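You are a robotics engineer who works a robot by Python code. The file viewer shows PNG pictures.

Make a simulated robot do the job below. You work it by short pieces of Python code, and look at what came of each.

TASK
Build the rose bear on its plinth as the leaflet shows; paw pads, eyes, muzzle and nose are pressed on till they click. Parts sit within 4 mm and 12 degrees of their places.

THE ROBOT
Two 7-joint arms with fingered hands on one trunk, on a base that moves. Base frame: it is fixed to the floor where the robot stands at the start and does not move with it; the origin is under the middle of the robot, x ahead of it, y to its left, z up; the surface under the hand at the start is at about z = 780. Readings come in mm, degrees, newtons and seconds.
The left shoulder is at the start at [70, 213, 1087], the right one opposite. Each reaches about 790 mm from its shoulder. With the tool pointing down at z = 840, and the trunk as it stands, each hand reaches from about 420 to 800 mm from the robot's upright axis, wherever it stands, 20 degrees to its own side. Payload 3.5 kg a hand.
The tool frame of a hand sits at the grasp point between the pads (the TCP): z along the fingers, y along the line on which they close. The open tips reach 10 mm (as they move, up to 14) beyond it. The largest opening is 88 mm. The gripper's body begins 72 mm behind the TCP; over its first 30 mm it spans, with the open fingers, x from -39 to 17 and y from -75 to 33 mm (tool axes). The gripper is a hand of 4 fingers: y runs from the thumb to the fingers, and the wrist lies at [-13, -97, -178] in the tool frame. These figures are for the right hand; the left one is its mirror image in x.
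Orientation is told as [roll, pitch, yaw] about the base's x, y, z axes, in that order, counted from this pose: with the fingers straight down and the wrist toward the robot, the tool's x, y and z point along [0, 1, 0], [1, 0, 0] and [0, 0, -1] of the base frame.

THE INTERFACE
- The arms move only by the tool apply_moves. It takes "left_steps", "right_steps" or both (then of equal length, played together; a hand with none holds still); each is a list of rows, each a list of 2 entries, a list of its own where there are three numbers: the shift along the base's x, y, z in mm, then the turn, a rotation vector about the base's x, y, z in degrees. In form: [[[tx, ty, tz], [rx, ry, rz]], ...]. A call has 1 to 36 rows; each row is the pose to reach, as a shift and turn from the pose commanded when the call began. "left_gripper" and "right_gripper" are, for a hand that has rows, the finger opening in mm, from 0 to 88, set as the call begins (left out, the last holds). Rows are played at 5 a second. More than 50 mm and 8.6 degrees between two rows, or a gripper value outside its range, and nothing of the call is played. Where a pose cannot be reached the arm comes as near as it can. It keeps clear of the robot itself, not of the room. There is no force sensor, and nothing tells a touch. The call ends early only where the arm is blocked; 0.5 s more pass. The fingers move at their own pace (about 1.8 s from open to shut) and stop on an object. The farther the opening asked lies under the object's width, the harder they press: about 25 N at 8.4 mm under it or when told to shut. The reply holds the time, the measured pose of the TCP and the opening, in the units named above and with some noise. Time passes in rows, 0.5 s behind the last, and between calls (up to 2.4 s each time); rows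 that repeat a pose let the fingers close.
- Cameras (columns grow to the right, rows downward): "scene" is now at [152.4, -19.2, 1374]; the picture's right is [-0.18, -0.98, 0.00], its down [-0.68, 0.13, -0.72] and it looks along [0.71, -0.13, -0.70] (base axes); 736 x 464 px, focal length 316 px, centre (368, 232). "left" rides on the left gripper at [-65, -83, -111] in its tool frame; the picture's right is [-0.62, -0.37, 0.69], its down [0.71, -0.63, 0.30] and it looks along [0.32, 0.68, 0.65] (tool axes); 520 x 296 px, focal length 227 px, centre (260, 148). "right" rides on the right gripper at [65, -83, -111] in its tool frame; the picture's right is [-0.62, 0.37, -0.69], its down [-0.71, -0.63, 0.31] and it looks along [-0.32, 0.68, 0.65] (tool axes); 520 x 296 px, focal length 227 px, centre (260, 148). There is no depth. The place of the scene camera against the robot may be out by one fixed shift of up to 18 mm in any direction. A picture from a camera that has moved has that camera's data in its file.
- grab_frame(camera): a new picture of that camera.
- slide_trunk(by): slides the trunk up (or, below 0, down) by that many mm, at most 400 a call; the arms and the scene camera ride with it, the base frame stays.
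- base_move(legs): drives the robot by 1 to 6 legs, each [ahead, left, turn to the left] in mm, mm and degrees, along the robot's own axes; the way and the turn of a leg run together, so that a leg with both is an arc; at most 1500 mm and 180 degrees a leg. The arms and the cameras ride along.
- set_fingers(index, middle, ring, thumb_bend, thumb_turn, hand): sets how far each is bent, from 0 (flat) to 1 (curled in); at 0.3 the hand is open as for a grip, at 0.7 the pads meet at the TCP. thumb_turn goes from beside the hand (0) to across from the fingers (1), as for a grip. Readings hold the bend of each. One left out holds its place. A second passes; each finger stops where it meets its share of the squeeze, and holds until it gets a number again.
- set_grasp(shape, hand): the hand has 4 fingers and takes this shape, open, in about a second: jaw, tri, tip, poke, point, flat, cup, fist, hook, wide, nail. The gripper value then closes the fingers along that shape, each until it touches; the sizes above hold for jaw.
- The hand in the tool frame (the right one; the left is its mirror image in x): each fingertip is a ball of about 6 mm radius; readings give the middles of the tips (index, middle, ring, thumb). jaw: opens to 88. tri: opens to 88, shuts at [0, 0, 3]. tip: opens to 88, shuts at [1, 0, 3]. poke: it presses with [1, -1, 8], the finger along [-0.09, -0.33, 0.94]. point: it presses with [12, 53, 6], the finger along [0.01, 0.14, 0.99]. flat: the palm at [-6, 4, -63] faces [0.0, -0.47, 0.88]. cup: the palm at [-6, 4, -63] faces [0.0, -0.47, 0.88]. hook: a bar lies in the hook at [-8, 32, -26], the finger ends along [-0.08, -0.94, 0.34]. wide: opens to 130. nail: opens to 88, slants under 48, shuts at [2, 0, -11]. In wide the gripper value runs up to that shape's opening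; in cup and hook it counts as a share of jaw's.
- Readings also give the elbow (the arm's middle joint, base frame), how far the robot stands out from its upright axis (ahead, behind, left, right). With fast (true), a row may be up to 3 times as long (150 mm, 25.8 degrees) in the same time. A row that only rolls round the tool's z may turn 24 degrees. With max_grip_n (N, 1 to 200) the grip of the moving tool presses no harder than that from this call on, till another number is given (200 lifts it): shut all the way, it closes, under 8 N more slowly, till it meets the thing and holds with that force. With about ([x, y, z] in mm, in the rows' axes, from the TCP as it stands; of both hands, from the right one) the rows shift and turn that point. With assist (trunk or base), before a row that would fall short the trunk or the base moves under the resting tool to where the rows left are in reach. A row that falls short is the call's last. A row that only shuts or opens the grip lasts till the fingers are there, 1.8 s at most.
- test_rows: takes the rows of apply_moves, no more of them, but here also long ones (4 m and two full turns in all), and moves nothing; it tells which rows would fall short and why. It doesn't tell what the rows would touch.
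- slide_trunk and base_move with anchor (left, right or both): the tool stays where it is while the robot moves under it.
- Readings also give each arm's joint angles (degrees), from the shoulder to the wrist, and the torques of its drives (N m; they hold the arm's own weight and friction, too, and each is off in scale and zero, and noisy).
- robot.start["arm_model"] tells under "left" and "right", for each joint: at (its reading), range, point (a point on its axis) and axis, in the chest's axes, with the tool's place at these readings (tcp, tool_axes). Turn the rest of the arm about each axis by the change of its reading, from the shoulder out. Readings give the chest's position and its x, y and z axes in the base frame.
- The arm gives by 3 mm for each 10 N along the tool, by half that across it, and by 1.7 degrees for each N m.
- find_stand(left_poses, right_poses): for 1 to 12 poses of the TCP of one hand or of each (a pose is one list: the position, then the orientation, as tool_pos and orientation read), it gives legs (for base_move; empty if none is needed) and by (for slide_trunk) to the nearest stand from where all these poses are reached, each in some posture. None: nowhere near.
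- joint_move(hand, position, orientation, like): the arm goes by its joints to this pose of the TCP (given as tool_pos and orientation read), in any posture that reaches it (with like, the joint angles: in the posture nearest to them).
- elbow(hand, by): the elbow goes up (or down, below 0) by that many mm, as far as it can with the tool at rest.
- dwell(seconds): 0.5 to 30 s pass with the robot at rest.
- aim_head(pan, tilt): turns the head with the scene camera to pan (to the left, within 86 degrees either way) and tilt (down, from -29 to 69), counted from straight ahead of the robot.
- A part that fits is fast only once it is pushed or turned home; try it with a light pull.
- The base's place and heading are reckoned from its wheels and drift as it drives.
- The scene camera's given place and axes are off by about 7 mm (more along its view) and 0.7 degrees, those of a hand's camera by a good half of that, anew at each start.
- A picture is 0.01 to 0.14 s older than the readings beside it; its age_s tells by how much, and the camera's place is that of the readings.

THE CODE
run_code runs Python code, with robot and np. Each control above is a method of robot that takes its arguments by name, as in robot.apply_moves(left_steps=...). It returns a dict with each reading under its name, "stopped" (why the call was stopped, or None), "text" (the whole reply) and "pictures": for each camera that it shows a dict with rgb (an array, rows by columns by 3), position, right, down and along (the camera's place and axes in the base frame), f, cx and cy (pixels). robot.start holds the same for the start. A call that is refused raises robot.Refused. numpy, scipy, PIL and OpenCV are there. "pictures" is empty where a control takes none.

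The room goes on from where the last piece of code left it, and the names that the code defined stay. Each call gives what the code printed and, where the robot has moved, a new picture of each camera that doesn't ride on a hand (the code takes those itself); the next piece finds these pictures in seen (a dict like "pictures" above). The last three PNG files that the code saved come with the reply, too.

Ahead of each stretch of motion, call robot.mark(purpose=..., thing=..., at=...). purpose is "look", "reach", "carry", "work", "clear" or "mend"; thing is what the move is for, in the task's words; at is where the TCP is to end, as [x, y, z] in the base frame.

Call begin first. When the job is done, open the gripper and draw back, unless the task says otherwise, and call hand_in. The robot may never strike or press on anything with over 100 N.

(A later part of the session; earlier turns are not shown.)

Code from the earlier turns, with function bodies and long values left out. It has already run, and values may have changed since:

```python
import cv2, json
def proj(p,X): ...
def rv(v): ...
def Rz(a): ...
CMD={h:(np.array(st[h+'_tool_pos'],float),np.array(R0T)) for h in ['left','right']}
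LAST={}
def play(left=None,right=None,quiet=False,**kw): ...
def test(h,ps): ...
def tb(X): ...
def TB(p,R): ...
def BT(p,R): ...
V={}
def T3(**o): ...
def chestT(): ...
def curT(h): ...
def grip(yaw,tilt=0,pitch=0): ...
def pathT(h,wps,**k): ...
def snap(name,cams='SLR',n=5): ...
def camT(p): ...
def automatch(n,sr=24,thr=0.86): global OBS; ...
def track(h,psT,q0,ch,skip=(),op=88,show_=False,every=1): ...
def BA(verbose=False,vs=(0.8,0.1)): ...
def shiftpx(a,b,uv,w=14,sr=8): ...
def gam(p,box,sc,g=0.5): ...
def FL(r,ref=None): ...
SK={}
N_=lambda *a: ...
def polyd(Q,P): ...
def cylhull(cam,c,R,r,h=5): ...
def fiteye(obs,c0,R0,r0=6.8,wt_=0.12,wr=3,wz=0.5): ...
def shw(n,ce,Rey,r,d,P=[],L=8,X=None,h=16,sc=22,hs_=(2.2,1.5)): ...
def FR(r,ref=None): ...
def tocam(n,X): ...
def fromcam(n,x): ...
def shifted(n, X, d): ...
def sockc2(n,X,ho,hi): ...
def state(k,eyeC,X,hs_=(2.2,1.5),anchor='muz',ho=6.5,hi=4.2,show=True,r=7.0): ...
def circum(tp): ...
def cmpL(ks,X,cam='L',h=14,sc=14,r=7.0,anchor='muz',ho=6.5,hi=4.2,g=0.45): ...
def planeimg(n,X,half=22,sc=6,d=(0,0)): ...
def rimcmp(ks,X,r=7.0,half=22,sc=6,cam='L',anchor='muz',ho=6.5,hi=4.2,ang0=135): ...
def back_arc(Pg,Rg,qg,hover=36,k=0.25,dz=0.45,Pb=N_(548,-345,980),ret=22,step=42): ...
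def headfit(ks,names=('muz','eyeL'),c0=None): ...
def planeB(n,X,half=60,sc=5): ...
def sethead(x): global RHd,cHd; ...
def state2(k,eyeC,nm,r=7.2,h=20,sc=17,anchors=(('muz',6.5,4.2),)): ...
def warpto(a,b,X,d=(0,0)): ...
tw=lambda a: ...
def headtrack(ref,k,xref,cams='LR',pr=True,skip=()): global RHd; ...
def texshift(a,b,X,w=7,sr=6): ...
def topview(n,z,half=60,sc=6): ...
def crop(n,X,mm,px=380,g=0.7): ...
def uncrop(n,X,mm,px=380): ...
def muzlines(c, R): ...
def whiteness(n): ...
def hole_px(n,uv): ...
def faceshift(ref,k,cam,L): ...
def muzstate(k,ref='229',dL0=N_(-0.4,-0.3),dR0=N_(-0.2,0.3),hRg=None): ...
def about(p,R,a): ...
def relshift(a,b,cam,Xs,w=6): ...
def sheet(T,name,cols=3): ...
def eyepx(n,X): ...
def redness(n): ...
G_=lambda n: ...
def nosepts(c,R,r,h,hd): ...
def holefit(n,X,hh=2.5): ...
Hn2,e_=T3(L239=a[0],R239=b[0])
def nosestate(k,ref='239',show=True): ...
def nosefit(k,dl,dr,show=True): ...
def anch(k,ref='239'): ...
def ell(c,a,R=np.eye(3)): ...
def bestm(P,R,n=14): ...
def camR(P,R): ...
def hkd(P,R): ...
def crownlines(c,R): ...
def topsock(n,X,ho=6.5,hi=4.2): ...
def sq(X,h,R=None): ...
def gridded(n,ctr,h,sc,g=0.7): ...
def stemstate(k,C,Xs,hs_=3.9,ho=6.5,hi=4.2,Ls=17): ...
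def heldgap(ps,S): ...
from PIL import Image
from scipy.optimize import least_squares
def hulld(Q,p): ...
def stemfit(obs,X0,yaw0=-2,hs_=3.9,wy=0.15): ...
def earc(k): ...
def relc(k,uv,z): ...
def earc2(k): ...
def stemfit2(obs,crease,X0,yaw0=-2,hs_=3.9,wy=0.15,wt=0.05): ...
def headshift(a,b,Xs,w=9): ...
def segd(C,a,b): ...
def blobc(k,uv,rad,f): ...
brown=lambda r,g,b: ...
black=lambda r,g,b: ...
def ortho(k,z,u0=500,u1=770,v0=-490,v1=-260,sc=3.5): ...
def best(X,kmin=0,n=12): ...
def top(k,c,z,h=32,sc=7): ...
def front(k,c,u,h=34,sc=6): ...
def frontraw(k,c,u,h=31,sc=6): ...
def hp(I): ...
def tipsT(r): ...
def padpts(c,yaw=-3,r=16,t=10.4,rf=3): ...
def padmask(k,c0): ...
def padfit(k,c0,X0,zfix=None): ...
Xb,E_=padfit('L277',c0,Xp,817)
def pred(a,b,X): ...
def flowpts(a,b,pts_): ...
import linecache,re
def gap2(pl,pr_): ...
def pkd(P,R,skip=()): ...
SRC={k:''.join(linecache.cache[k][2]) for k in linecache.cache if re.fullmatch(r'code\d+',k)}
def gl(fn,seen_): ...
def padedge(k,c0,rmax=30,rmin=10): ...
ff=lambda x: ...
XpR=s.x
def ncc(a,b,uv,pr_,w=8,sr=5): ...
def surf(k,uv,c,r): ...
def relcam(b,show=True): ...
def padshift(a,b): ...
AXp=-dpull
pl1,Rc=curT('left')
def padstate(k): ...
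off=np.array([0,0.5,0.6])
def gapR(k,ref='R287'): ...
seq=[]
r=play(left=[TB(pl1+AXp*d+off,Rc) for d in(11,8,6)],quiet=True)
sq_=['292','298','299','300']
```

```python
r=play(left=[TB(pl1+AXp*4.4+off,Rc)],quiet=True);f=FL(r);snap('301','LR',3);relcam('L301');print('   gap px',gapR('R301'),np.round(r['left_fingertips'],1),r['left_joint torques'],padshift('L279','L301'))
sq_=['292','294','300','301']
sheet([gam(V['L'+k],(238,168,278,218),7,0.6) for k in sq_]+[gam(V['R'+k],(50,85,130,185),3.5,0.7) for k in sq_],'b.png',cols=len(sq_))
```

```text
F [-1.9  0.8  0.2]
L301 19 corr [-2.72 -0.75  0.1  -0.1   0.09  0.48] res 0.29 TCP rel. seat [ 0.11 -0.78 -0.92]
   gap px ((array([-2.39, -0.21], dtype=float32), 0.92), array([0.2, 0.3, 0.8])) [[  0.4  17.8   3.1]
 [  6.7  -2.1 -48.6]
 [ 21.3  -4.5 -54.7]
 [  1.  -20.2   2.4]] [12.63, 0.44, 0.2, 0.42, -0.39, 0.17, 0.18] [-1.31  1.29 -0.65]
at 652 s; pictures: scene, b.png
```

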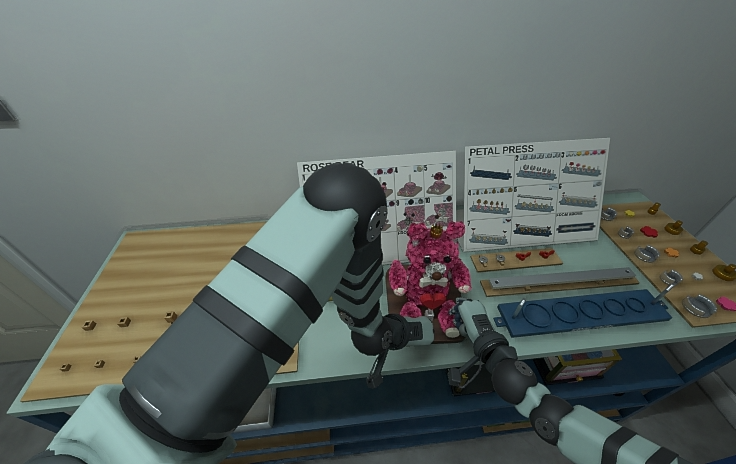

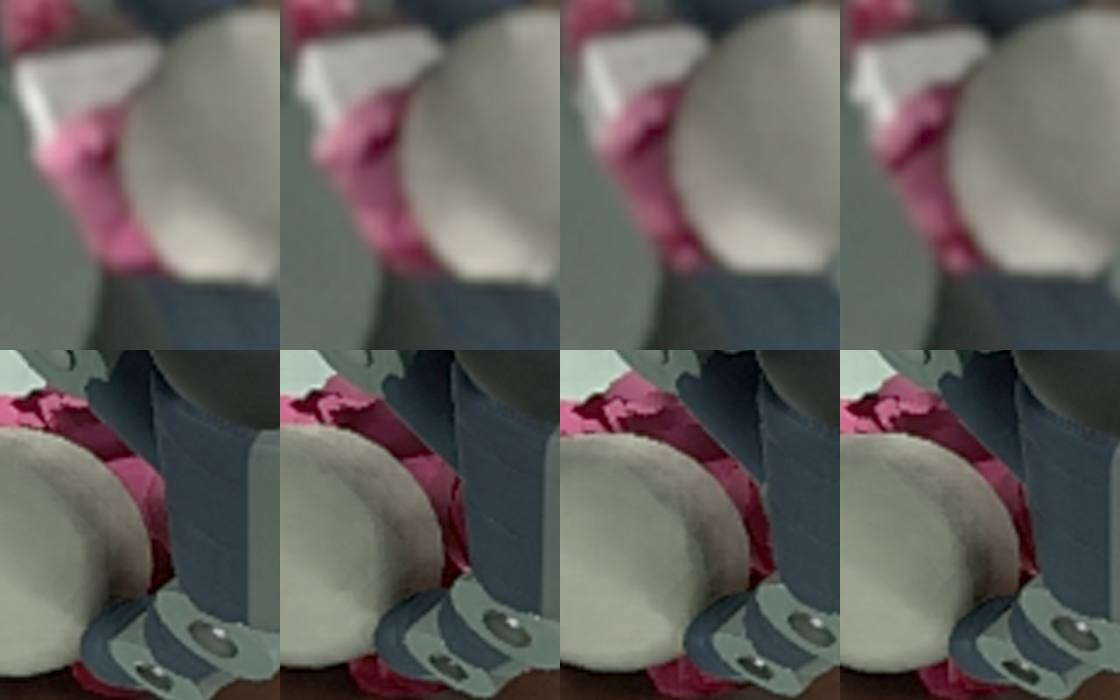

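```python
Pn=pl1+AXp*6+off;zt=Rc[:,2]
psL=[TB(Pn,Rc),TB(Pn+AXp*0.1,Rc),TB(Pn-zt*2,Rc),TB(Pn-zt*10,Rc),TB(Pn-zt*24,Rc),TB(Pn-zt*40,Rc),TB(Pn-zt*52,Rc),TB(Pn-zt*60,Rc),TB(Pn-zt*64,Rc)]
prc,Rr0=curT('right')
psR=[CMD['right']]*4+[TB(prc+np.array(d),Rr0) for d in([0,0,7],[0,0,16],[-1,0,26],[-5,-1,38],[-12,-3,50])]
print(test('left',psL).split('\n')[0],test('right',psR).split('\n')[0],min(gap2(BT(*a),BT(*b)) for a,b in zip(psL,psR)))
robot.mark(purpose='clear',thing='paw pad',at=tb(Pn-zt*64).round().tolist())
r=play(left=psL,right=psR,left_gripper=48)
snap('302','SLR')
Image.fromarray(gam(V['L302'],(150,50,420,296),4,0.7)).save('a.png')
Image.fromarray(gam(V['R302'],(0,0,340,296),4,0.7)).save('b.png')
```

```text
every row is in reach every row is in reach 29.512907053701653
left pos [ 458.2 -374.   876.2] rpy [30.1, -0.1, -99.9] err [-0.58 -0.08  0.66] [-0.12 -0.08 -0.03] open 49.0 
  q [124.3, -10.0, 5.5, 124.2, -18.2, 44.6, -68.0] elb [389.6, -234.6, 1325.9] tq [11.97, 2.42, -0.13, -0.66, -0.43, 0.37, 0.09]
right pos [ 492.1 -481.2  879.7] rpy [8.4, -36.9, -6.9] err [ 0.18 -1.76 -0.73] [0.33 0.06 0.21] open 0.3 
  q [65.4, 32.4, 74.6, 97.2, -20.9, 27.8, -102.5] elb [66.3, -619.5, 1071.0] tq [10.69, -0.45, 5.86, 2.48, -1.33, -0.16, 0.0]
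  t 654.7 chest [39.9, -158.7, 1187.0] base [39.6, -160.2, -37.8]
at 655 s; pictures: scene, a.png, b.png
```

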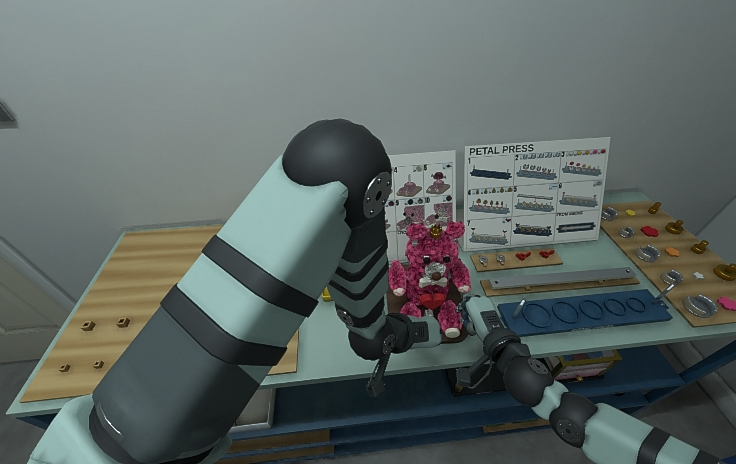

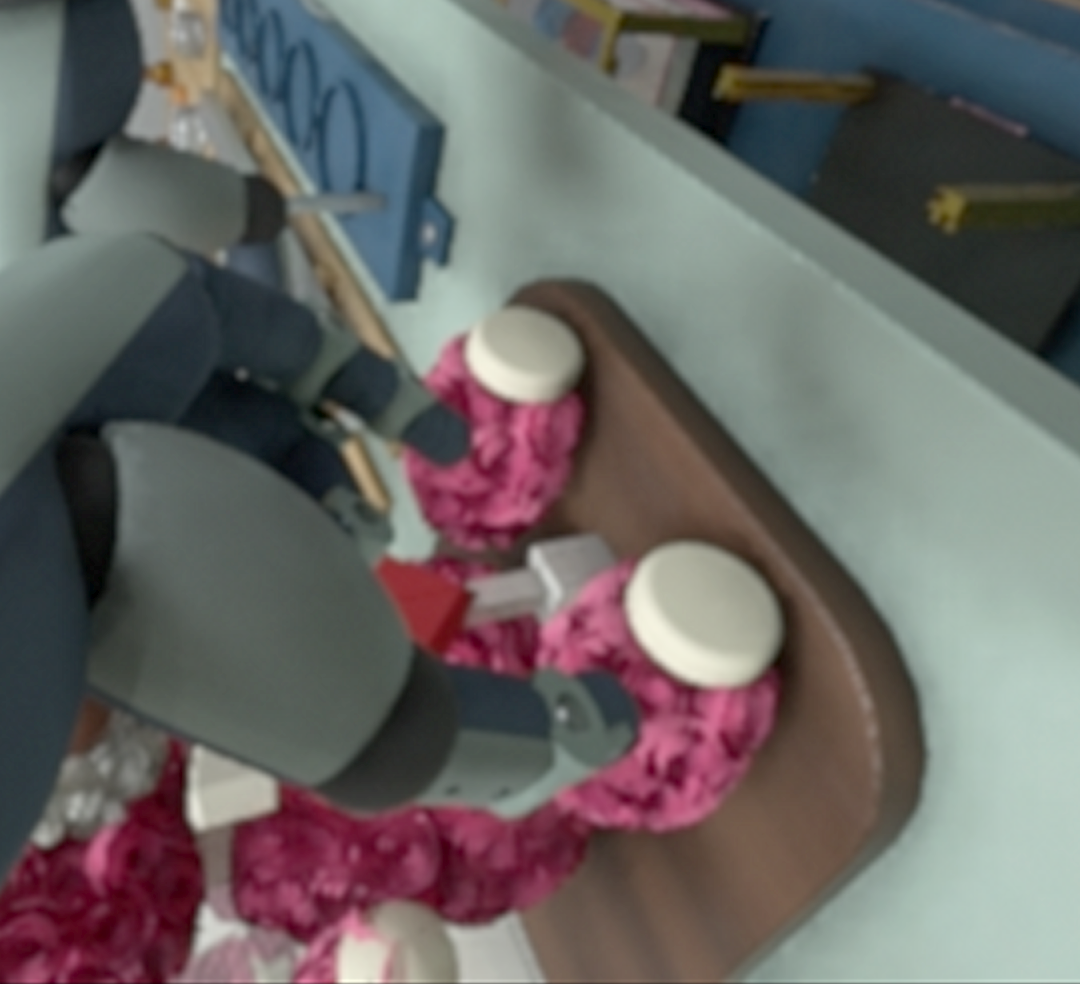

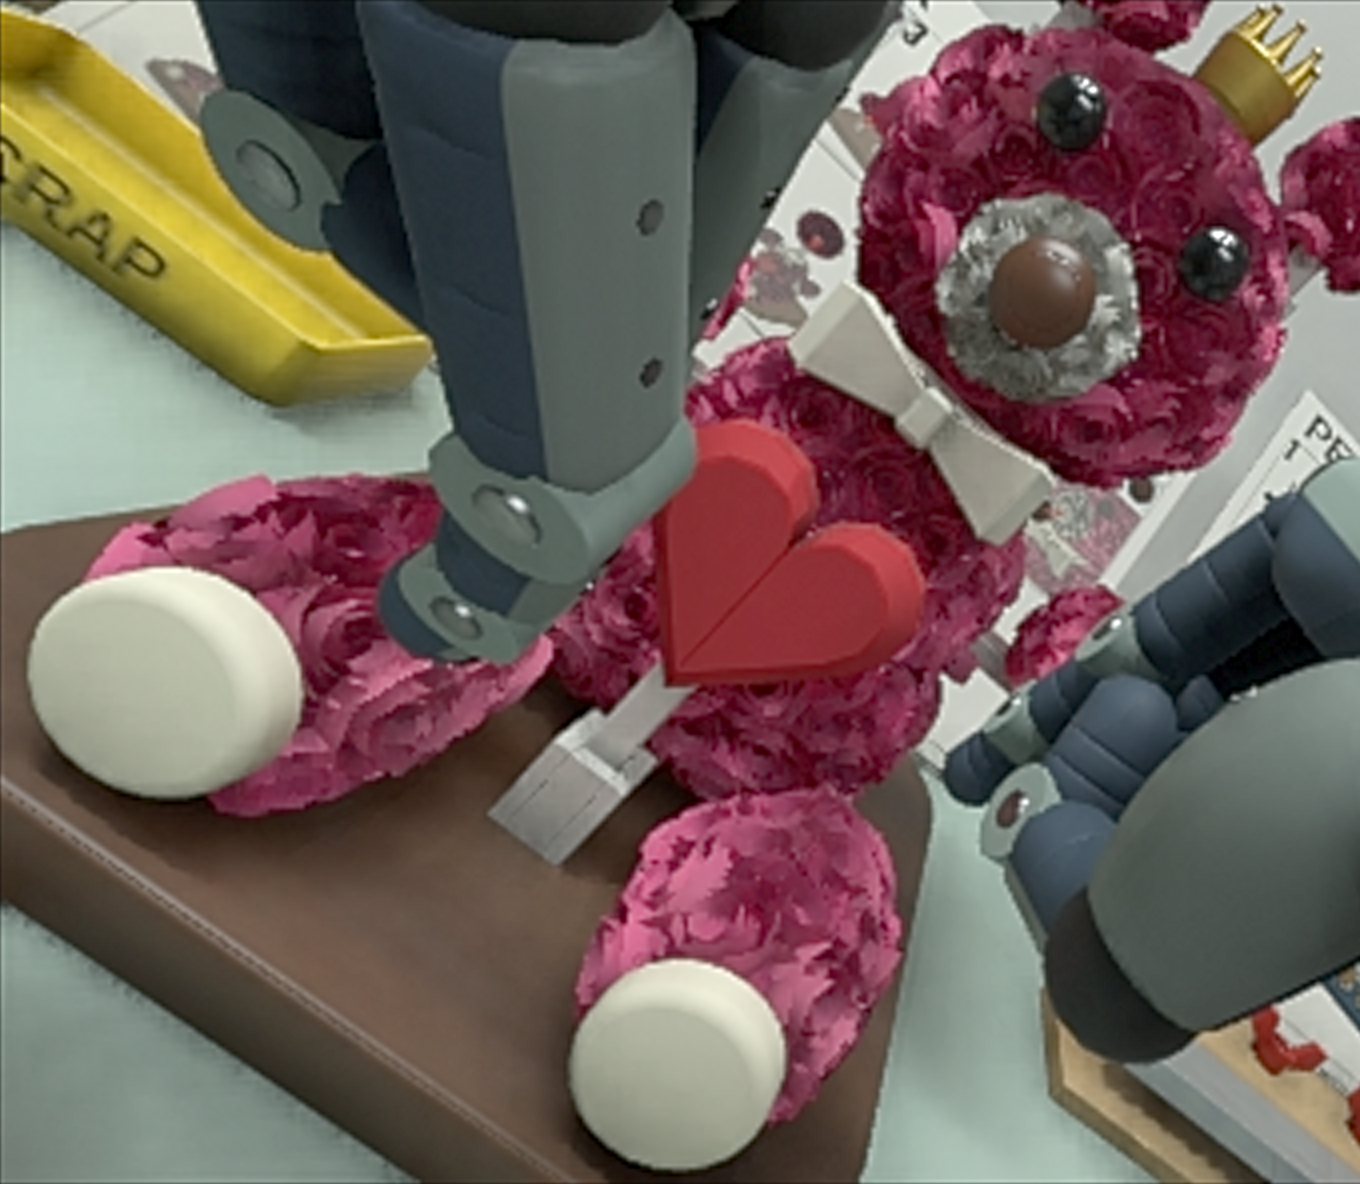

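```python
def frontv(k,c,u,h=34,sc=7):
    t=frontraw(k,c,u,h,sc);t=(255*(np.clip(t,0,255)/255)**0.7).astype(np.uint8).copy();cv2.putText(t,k,(3,15),0,0.5,(255,255,0),1);return t
sheet([frontv(k,(-318,817),539) for k in('L277','L302','R302')]+[frontv(k,(-411,817),535) for k in('L277','L302','R302')],'a.png',cols=3)
def pfit(k,c0_,X0,rm):
    E_=[e for e,g in padedge(k,np.array(c0_,float),rm[1],rm[0]) if g>10]
    return E_
obsL={'L302':pfit('L302',(150+705/4,50+613/4),0,(12,27)),'R302':pfit('R302',(165/4,683/4),0,(22,42))}
obsR={'L302':pfit('L302',(150+526/4,50+353/4),0,(7,19)),'R302':pfit('R302',(678/4,1063/4),0,(20,33))}
for nm,ob,X0 in(('left',obsL,Xb),('right',obsR,XpR)):
    ff=lambda x:np.concatenate([[hulld(proj(camT(V[k]),padpts(x)),e) for e in E_] for k,E_ in ob.items()])
    s=least_squares(ff,X0,loss='soft_l1',f_scale=0.3,jac=lambda x:np.array([(ff(x+0.1*e)-ff(x-0.1*e))/0.2 for e in np.eye(3)]).T);print(nm,s.x.round(1),np.abs(s.fun).mean().round(2))
```

```text
left [ 535.1 -319.3  818.9] 0.99
right [ 530.1 -409.8  818. ] 0.61
at 655 s; pictures: a.png
```

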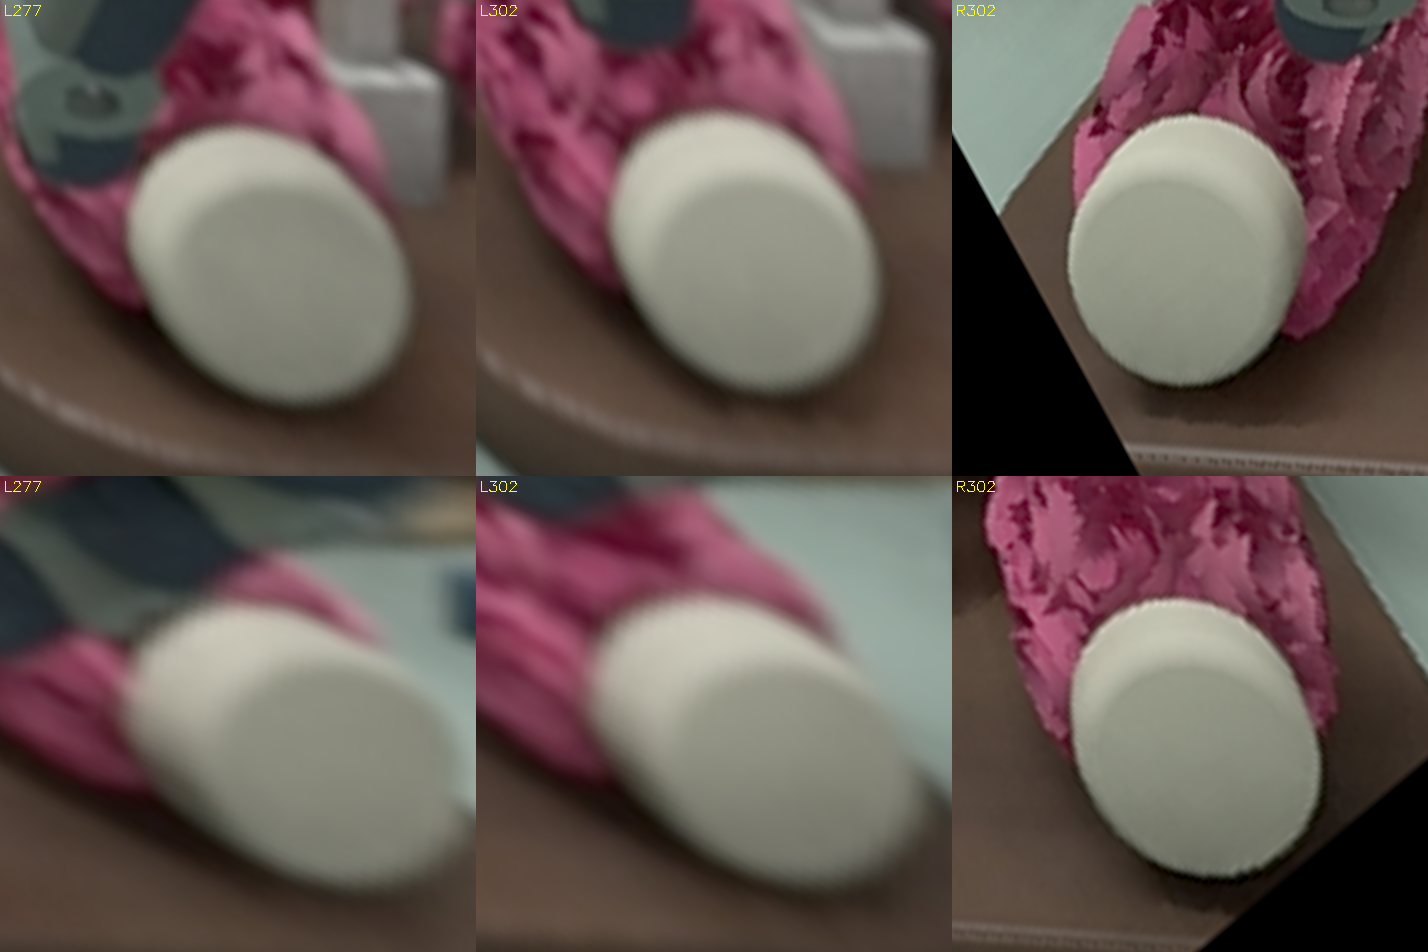

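```python
RLe=Rz(25)@Rc;PLe=N_(470,-205,965)
psL=pathT('left',[((480,-290,915),Rz(8)@Rc),(PLe,RLe)],step=30,blend=1.0)
PRe=N_(468,-475,950)
psR=pathT('right',[((510,-435,912),Rr0),(PRe,Rr0)],n=len(psL),blend=1.0)
tl_,tr_=test('left',psL),test('right',psR);print(len(psL),len(psR),tl_.split('\n')[0],tr_.split('\n')[0],min(gap2(BT(*a),BT(*b)) for a,b in zip(psL,psR)))
print(track('left',[BT(*p) for p in psL],LAST['left_joint angles'],chestT(),op=88)[1],[pkd(*BT(*p))[0] for p in psR])
assert 'every row is in reach' in tl_ and 'every row is in reach' in tr_
robot.mark(purpose='clear',thing='rose bear',at=tb(PLe).round().tolist())
r=play(left=psL,right=psR,left_gripper=88)
r=robot.set_grasp(shape='jaw',hand='right');LAST.update(r);print(r['right_opening'],r['left_opening'])
snap('303','SLR',9)
for k in('S303','L303','R303'):
    try: automatch(k)
    except Exception as e: print(k,e)
BA()
Image.fromarray(gam(V['L303'],(0,0,520,296),3,0.7)).save('a.png')
Image.fromarray(gam(V['R303'],(0,0,400,296),4,0.7)).save('b.png')
Image.fromarray(gam(V['S303'],(375,210,485,355),8,0.7)).save('c.png')
```

```text
7 7 left hand would fall short: row 5, 6, 7 (row 5: joint 4 at its end (1 is at the shoulder); short by 16.0 mm and 3.0 degrees; the last pose is in reach with the trunk moved by -200.0 mm; with assist the robot looks for a place from which the rows are in reach) every row is in reach 41.24905030919736
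[-33.   1.  48. 192. 128.] [('heart', 29), ('heart', 46), ('heart', 64), ('armR', 81), ('armR', 99), ('armR', 114), ('armR', 120)]
Traceback (most recent call last):
  File "code499", line 7, in <module>
    assert 'every row is in reach' in tl_ and 'every row is in reach' in tr_
           ^^^^^^^^^^^^^^^^^^^^^^^^^^^^^^^^^^^^^^^^^^^^^^^^^^^^^^^^^^^^^^^^^
AssertionError
at 655 s; pictures: scene
```

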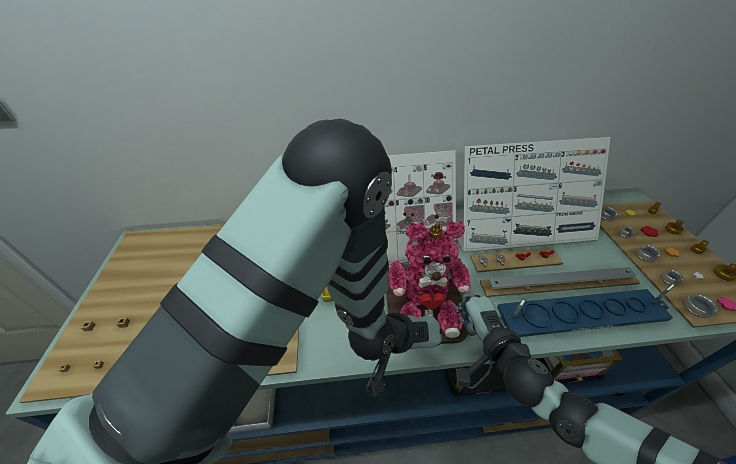

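```python
RLe=rv(np.array([0,-10.,0]))@grip(-78);PLe=N_(560,-110,890)
psL=pathT('left',[((500,-255,882),rv(np.array([0,-22.,0]))@grip(-88)),(PLe,RLe)],step=34,blend=1.0)
psR=pathT('right',[((510,-435,912),Rr0),(PRe,Rr0)],n=len(psL),blend=1.0)
tl_,tr_=test('left',psL),test('right',psR);print(len(psL),len(psR),tl_.split('\n')[0],tr_.split('\n')[0],min(gap2(BT(*a),BT(*b)) for a,b in zip(psL,psR)))
m_=track('left',[BT(*p) for p in psL],LAST['left_joint angles'],chestT(),op=88,show_=True)[1];print(m_)
assert 'every row is in reach' in tl_ and 'every row is in reach' in tr_ and m_[2]>15
robot.mark(purpose='clear',thing='rose bear',at=tb(PLe).round().tolist())
r=play(left=psL,right=psR,left_gripper=88)
r=robot.set_grasp(shape='jaw',hand='right');LAST.update(r);print(r['right_opening'],r['left_opening'])
snap('303','SLR',9)
for k in('S303','L303','R303'):
    try: automatch(k)
    except Exception as e: print(k,e)
BA()
Image.fromarray(gam(V['L303'],(0,0,520,296),3,0.7)).save('a.png')
Image.fromarray(gam(V['R303'],(0,0,400,296),4,0.7)).save('b.png')
Image.fromarray(gam(V['S303'],(375,210,485,355),8,0.7)).save('c.png')
```

```text
8 8 every row is in reach every row is in reach 50.532785650796484
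0 [ 502. -299.  877.] [123.   3.  10. 126. -14.  42. -76.] 0.0 [('heart', 43), ('padL', 44)] [('armL', 184)] 171
1 [ 504. -267.  880.] [123.  19.  13. 130. -10.  39. -85.] 0.0 [('padL', 41), ('legL', 42)] [('armL', 195)] 199
2 [ 510. -236.  883.] [123.  35.  16. 132.  -4.  34. -92.] 0.0 [('armL', 49), ('padL', 50)] [('armL', 207)] 211
3 [ 521. -205.  885.] [123.  50.  20. 132.   4.  28. -98.] 0.1 [('armL', 49), ('legL', 68)] [('armL', 220)] 228
4 [ 533. -175.  886.] [ 124.   64.   25.  131.   14.   22. -103.] 0.0 [('armL', 63), ('table', 90)] [('table', 224)] 249
5 [ 546. -145.  888.] [ 123.   77.   31.  129.   23.   16. -107.] 0.0 [('armL', 85), ('table', 91)] [('table', 227)] 269
6 [ 556. -121.  889.] [ 119.   84.   40.  127.   31.   11. -109.] 0.0 [('table', 93), ('tray', 103)] [('front', 226)] 269
7 [ 560. -110.  890.] [ 111.   87.   51.  126.   33.    9. -110.] 0.0 [('table', 93), ('tray', 100)] [('front', 223)] 268
[ -0.  12.  41. 184. 171.]
left pos [ 540.8 -175.2  888.2] rpy [9.9, -2.1, -85.2] err [ 0.06  0.09 -1.8 ] [-0.02 -0.12 -0.15] open 82.2 
  q [131.5, 26.0, -28.7, 125.5, -44.7, 10.4, -91.0] elb [474.1, -50.4, 1341.3] tq [10.24, -4.19, -0.51, -0.36, -0.87, 0.02, 0.05]
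right pos [ 405.9 -526.5  948.5] rpy [8.4, -36.9, -6.9] err [ 0.16  0.16 -1.5 ] [0.33 0.06 0.21] open 0.3 
  q [73.6, 55.0, 74.4, 119.2, -14.7, 26.9, -100.4] elb [-33.0, -659.8, 1127.6] tq [9.13, 0.51, 5.96, 2.31, -1.27, -0.09, 0.02]
  t 656.7 chest [39.0, -158.7, 1186.8] base [39.6, -160.2, -37.8]
80.0 82.2
S303 192 192 shift px [ 0.31 -0.21]
L303 34 32 shift px [-0.09 -0.55]
R303 76 72 shift px [0.32 0.21]
at 658 s; pictures: scene, a.png, b.png, c.png
```

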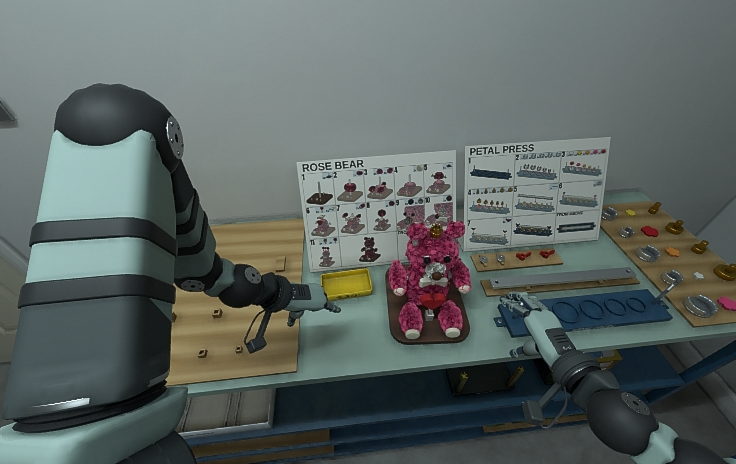

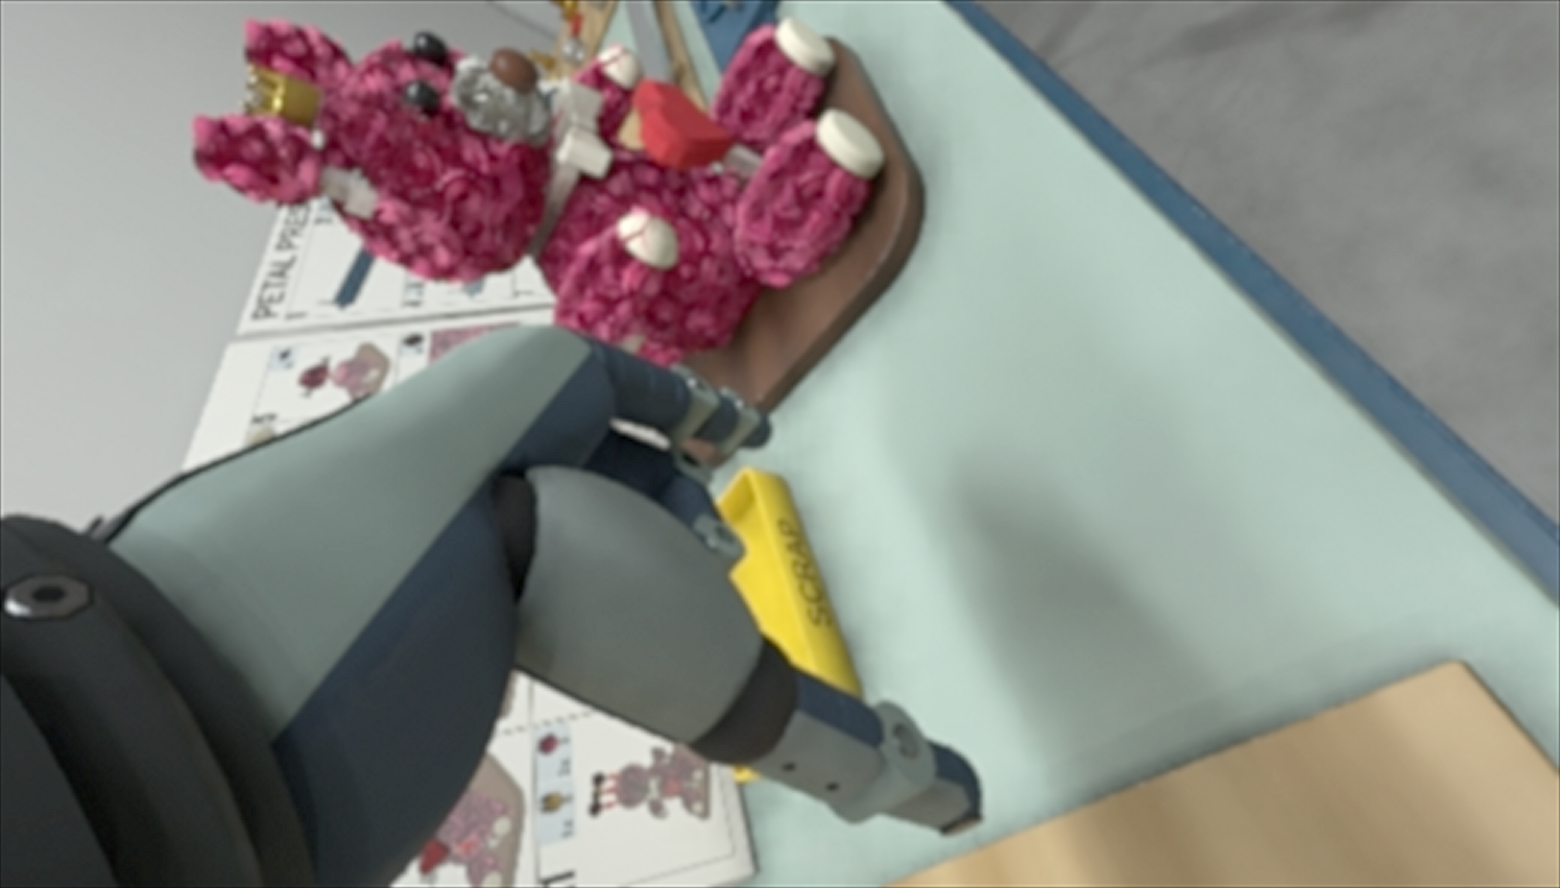

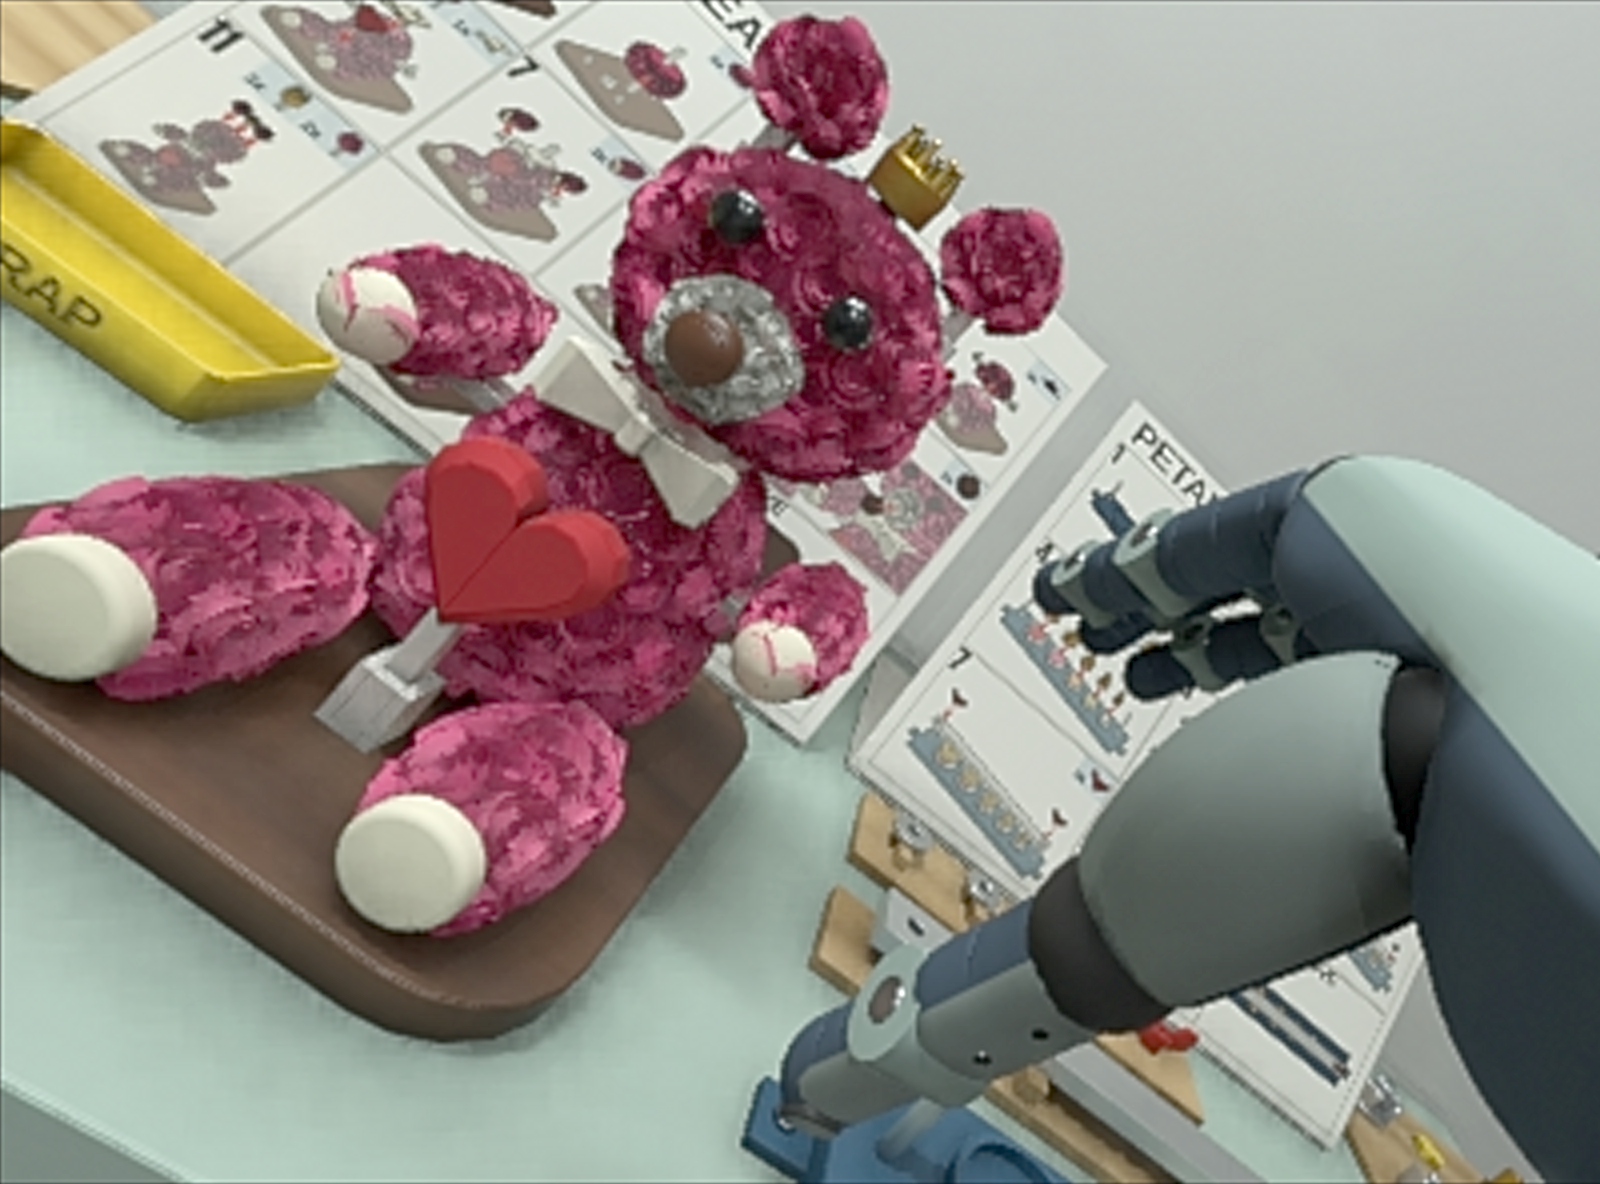

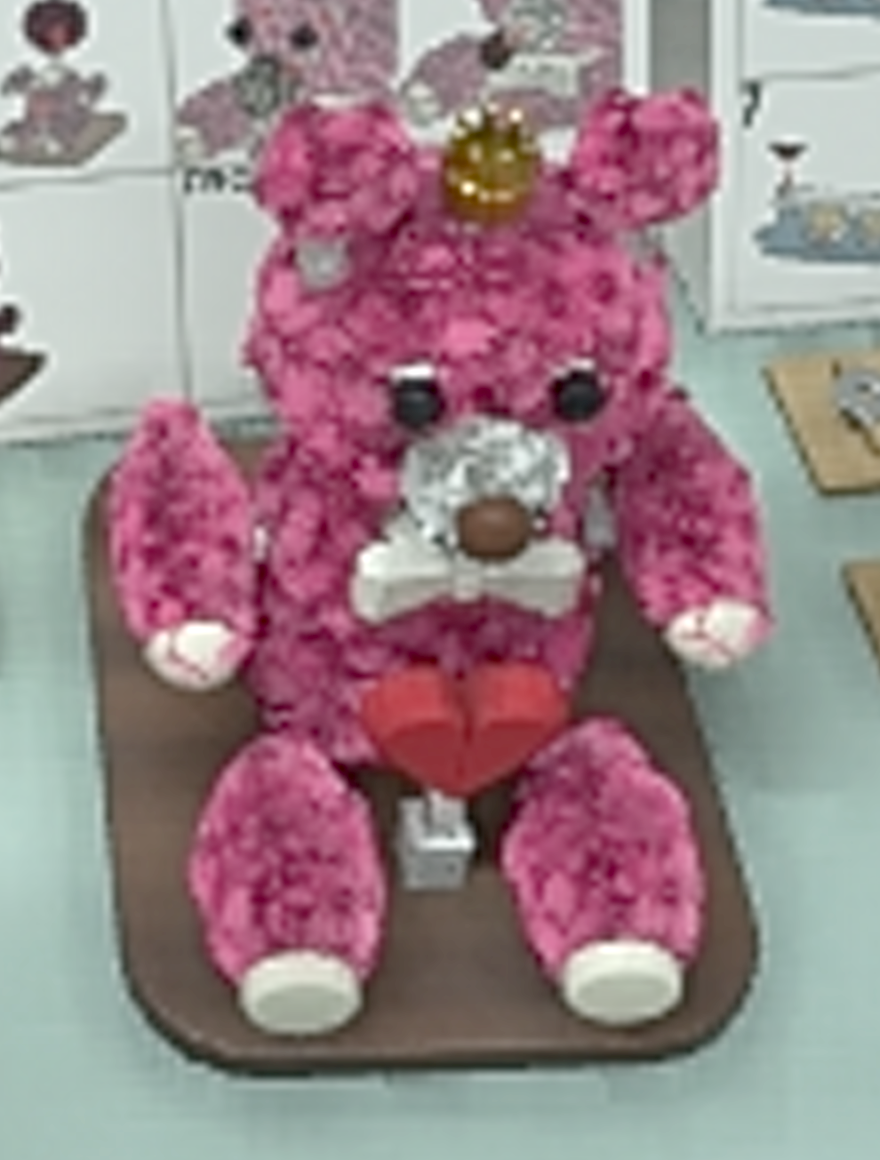

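```python
o={}
red=lambda r,g,b:(r>2.0*g)&(b<1.25*g)&(r>70)
for nm,f_,a,b,ra,rb in[('nose',brown,(513,70),(703,347),9,13),('eyeL',lambda r,g,b:(r<1.4*g)&(r<70),(420,96),(736,215),7,9),('eyeR',lambda r,g,b:(r<1.4*g)&(r<70),(428,47),(847,322),6,8)]:
    ua=blobc('L303',np.array(a)/3,ra,f_);ub=blobc('R303',np.array(b)/4,rb,f_);X,e=T3(L303=ua,R303=ub);o[nm]=X
cream=lambda r,g,b:(g>0.85*r)&(r>0.95*g)&(g>1.01*b)&(g>90)
for nm,a,b,ra,rb in[('pawL',(648,238),(366,315),12,14),('pawR',(620,66),(773,660),8,11),('padL',(850,143),(75,608),14,22),('padR',(805,47),(410,864),12,20)]:
    ua=blobc('L303',np.array(a)/3,ra,cream);ub=blobc('R303',np.array(b)/4,rb,cream);X,e=T3(L303=ua,R303=ub);o[nm]=X
o['heart tip']=T3(L303=(731/3,143/3),R303=(440/4,620/4))[0]
o['crown']=T3(L303=(297/3,101/3),R303=(908/4,190/4))[0]
o['earL']=T3(L303=(258/3,160/3),R303=(820/4,85/4))[0];o['earR']=T3(L303=(295/3,55/3),R303=(1002/4,268/4))[0]
o['bow']=T3(S303=(375+467/8,210+583/8),R303=(635/4,433/4))[0]
for nm,X in o.items(): print(nm,X.round(1),'in plinth frame',(Rz(-3.1).T@(X-[652,-372.3,0])).round(1))
sheet([ortho('S303',798),ortho('R303',798)],'a.png',cols=2)
for k_ in sorted(SRC,key=lambda k:int(k[4:])):
    m=re.findall(r"snap\('(\d+)'",SRC[k_])
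    if m and 207<=int(m[0])<=246: print(k_,m,re.findall(r"(?:Pq|Pf|P198|pc|P\w*)[+-][\d.]+\*AX",SRC[k_])[:4],re.findall(r"max_grip_n=\d+|left_gripper=\d+",SRC[k_]))
```

```text
nose [ 595.2 -371.4  945.3] in plinth frame [-56.8  -2.1 945.3]
eyeL [ 613.4 -350.8  977.3] in plinth frame [-39.7  19.3 977.3]
eyeR [ 610.7 -394.   977.4] in plinth frame [-40.1 -23.9 977.4]
pawL [ 605.8 -296.6  886.2] in plinth frame [-50.2  73.1 886.2]
pawR [ 593.7 -442.4  888.7] in plinth frame [-54.5 -73.1 888.7]
padL [ 536.5 -319.7  818.7] in plinth frame [-118.2   46.3  818.7]
padR [ 530.5 -409.9  819.1] in plinth frame [-119.3  -44.1  819.1]
heart tip [ 579.  -369.4  843.2] in plinth frame [-73.1  -1.1 843.2]
crown [ 651.1 -375.2 1018.7] in plinth frame [  -0.7   -3.  1018.7]
earL [ 657.8 -333.2 1023.3] in plinth frame [   3.7   39.3 1023.3]
earR [ 651.4 -413.5 1024.1] in plinth frame [   1.6  -41.2 1024.1]
bow [ 603.9 -370.5  911.2] in plinth frame [-48.1  -0.8 911.2]
code334 ['207'] [] ['left_gripper=0', 'max_grip_n=16']
code335 ['208'] ['Pf+10*AX'] []
code336 ['209'] ['P198-3*AX', 'P198-2.8*AX', 'P198-2.8*AX', 'P198+2.0*AX'] ['left_gripper=17']
code337 ['210', '211'] ['Pq+4.6*AX', 'Pq+1.4*AX'] ['left_gripper=0', 'max_grip_n=3']
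code340 ['212'] [] ['left_gripper=20', 'left_gripper=30']
code342 ['213', '214'] [] ['left_gripper=0', 'max_grip_n=12']
code344 ['215'] [] []
code347 ['216'] [] []
code348 ['217'] ['P1_+1.5*AX', 'P1_+1.5*AX', 'P1_+11.3*AX'] []
code349 ['218'] [] []
code350 ['219'] [] []
code351 ['220'] ['pc+2.7*AX', 'P0_-12.5*AX'] ['left_gripper=19']
code352 ['221'] [] ['left_gripper=0', 'max_grip_n=16']
code353 ['222'] ['pc+4.8*AX'] []
code354 ['223'] ['Pr+5*AX', 'Pr+5.5*AX'] ['left_gripper=17']
code357 ['224', '225'] ['Pq+0.1*AX', 'Pq-3.2*AX'] ['left_gripper=0', 'max_grip_n=3']
code361 ['226'] [] ['left_gripper=18', 'left_gripper=58']
code362 ['227'] [] ['left_gripper=0', 'max_grip_n=12']
code363 ['228'] [] []
code366 ['229'] [] []
code368 ['230'] [] []
code370 ['231'] ['P1_+1*AX', 'P1_+10.7*AX'] []
code371 ['232'] [] []
code372 ['233', '234'] [] ['left_gripper=0', 'max_grip_n=3']
code375 ['235', '236'] [] ['left_gripper=44', 'left_gripper=38']
code376 ['237', '238'] [] ['left_gripper=0', 'max_grip_n=12']
code378 ['239'] [] []
code382 ['240'] [] []
code385 ['241'] ['P1_+1.0*AX', 'P1_+1.0*AX', 'P1_+7.8*AX'] []
code386 ['242'] ['pc+4.2*AX'] []
code387 ['243', '244'] [] ['left_gripper=0', 'max_grip_n=3']
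code388 ['245'] [] []
code395 ['246', '247'] [] ['left_gripper=26', 'left_gripper=42']
at 658 s; pictures: a.png
```

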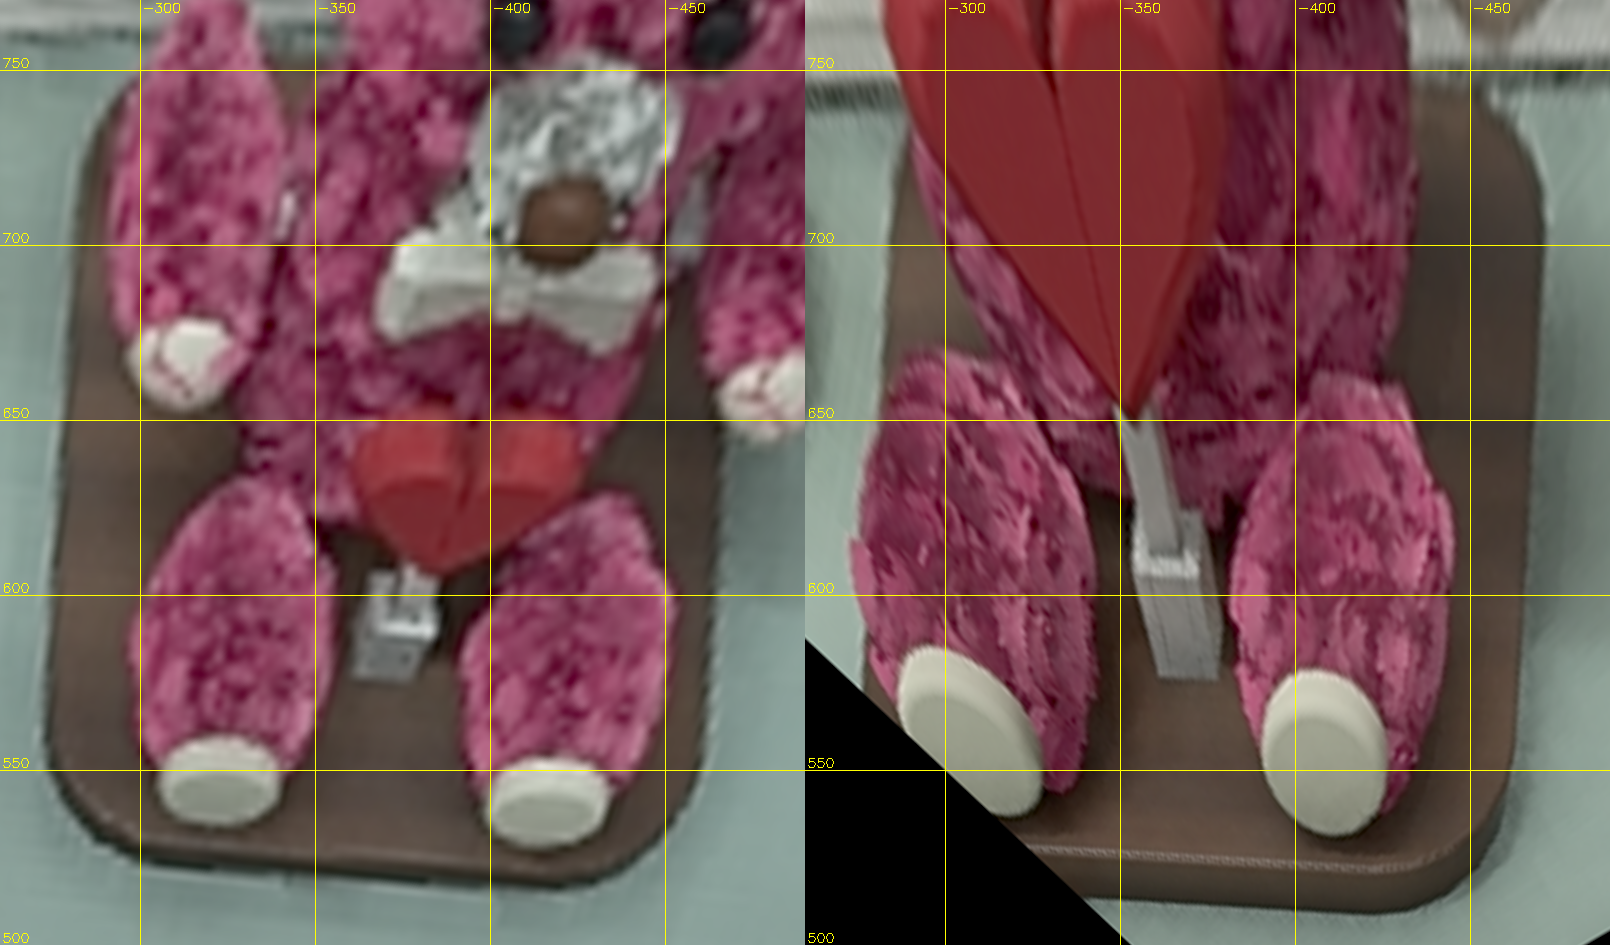

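```python
def facev(k,X,h=20,sc=9):
    t=frontraw(k,(X[1],X[2]),X[0],h,sc);t=(255*(np.clip(t,0,255)/255)**0.55).astype(np.uint8).copy();cv2.putText(t,k,(3,15),0,0.5,(255,255,0),1);return t
T=[facev('R%d'%n,SK['eyeR']) for n in(206,208,209,212,246)]+[facev('R%d'%n,SK['eyeL']) for n in(220,222,223,226,246)]
sheet(T,'a.png',cols=5)
T=[facev('R%d'%n,SK['muz'],30,6) for n in(231,232,233,235,239)]+[facev('R%d'%n,Hn2,22,8.2) for n in(241,242,243,245,246)]
sheet(T,'b.png',cols=5)
```

```text
at 658 s; pictures: a.png, b.png
```

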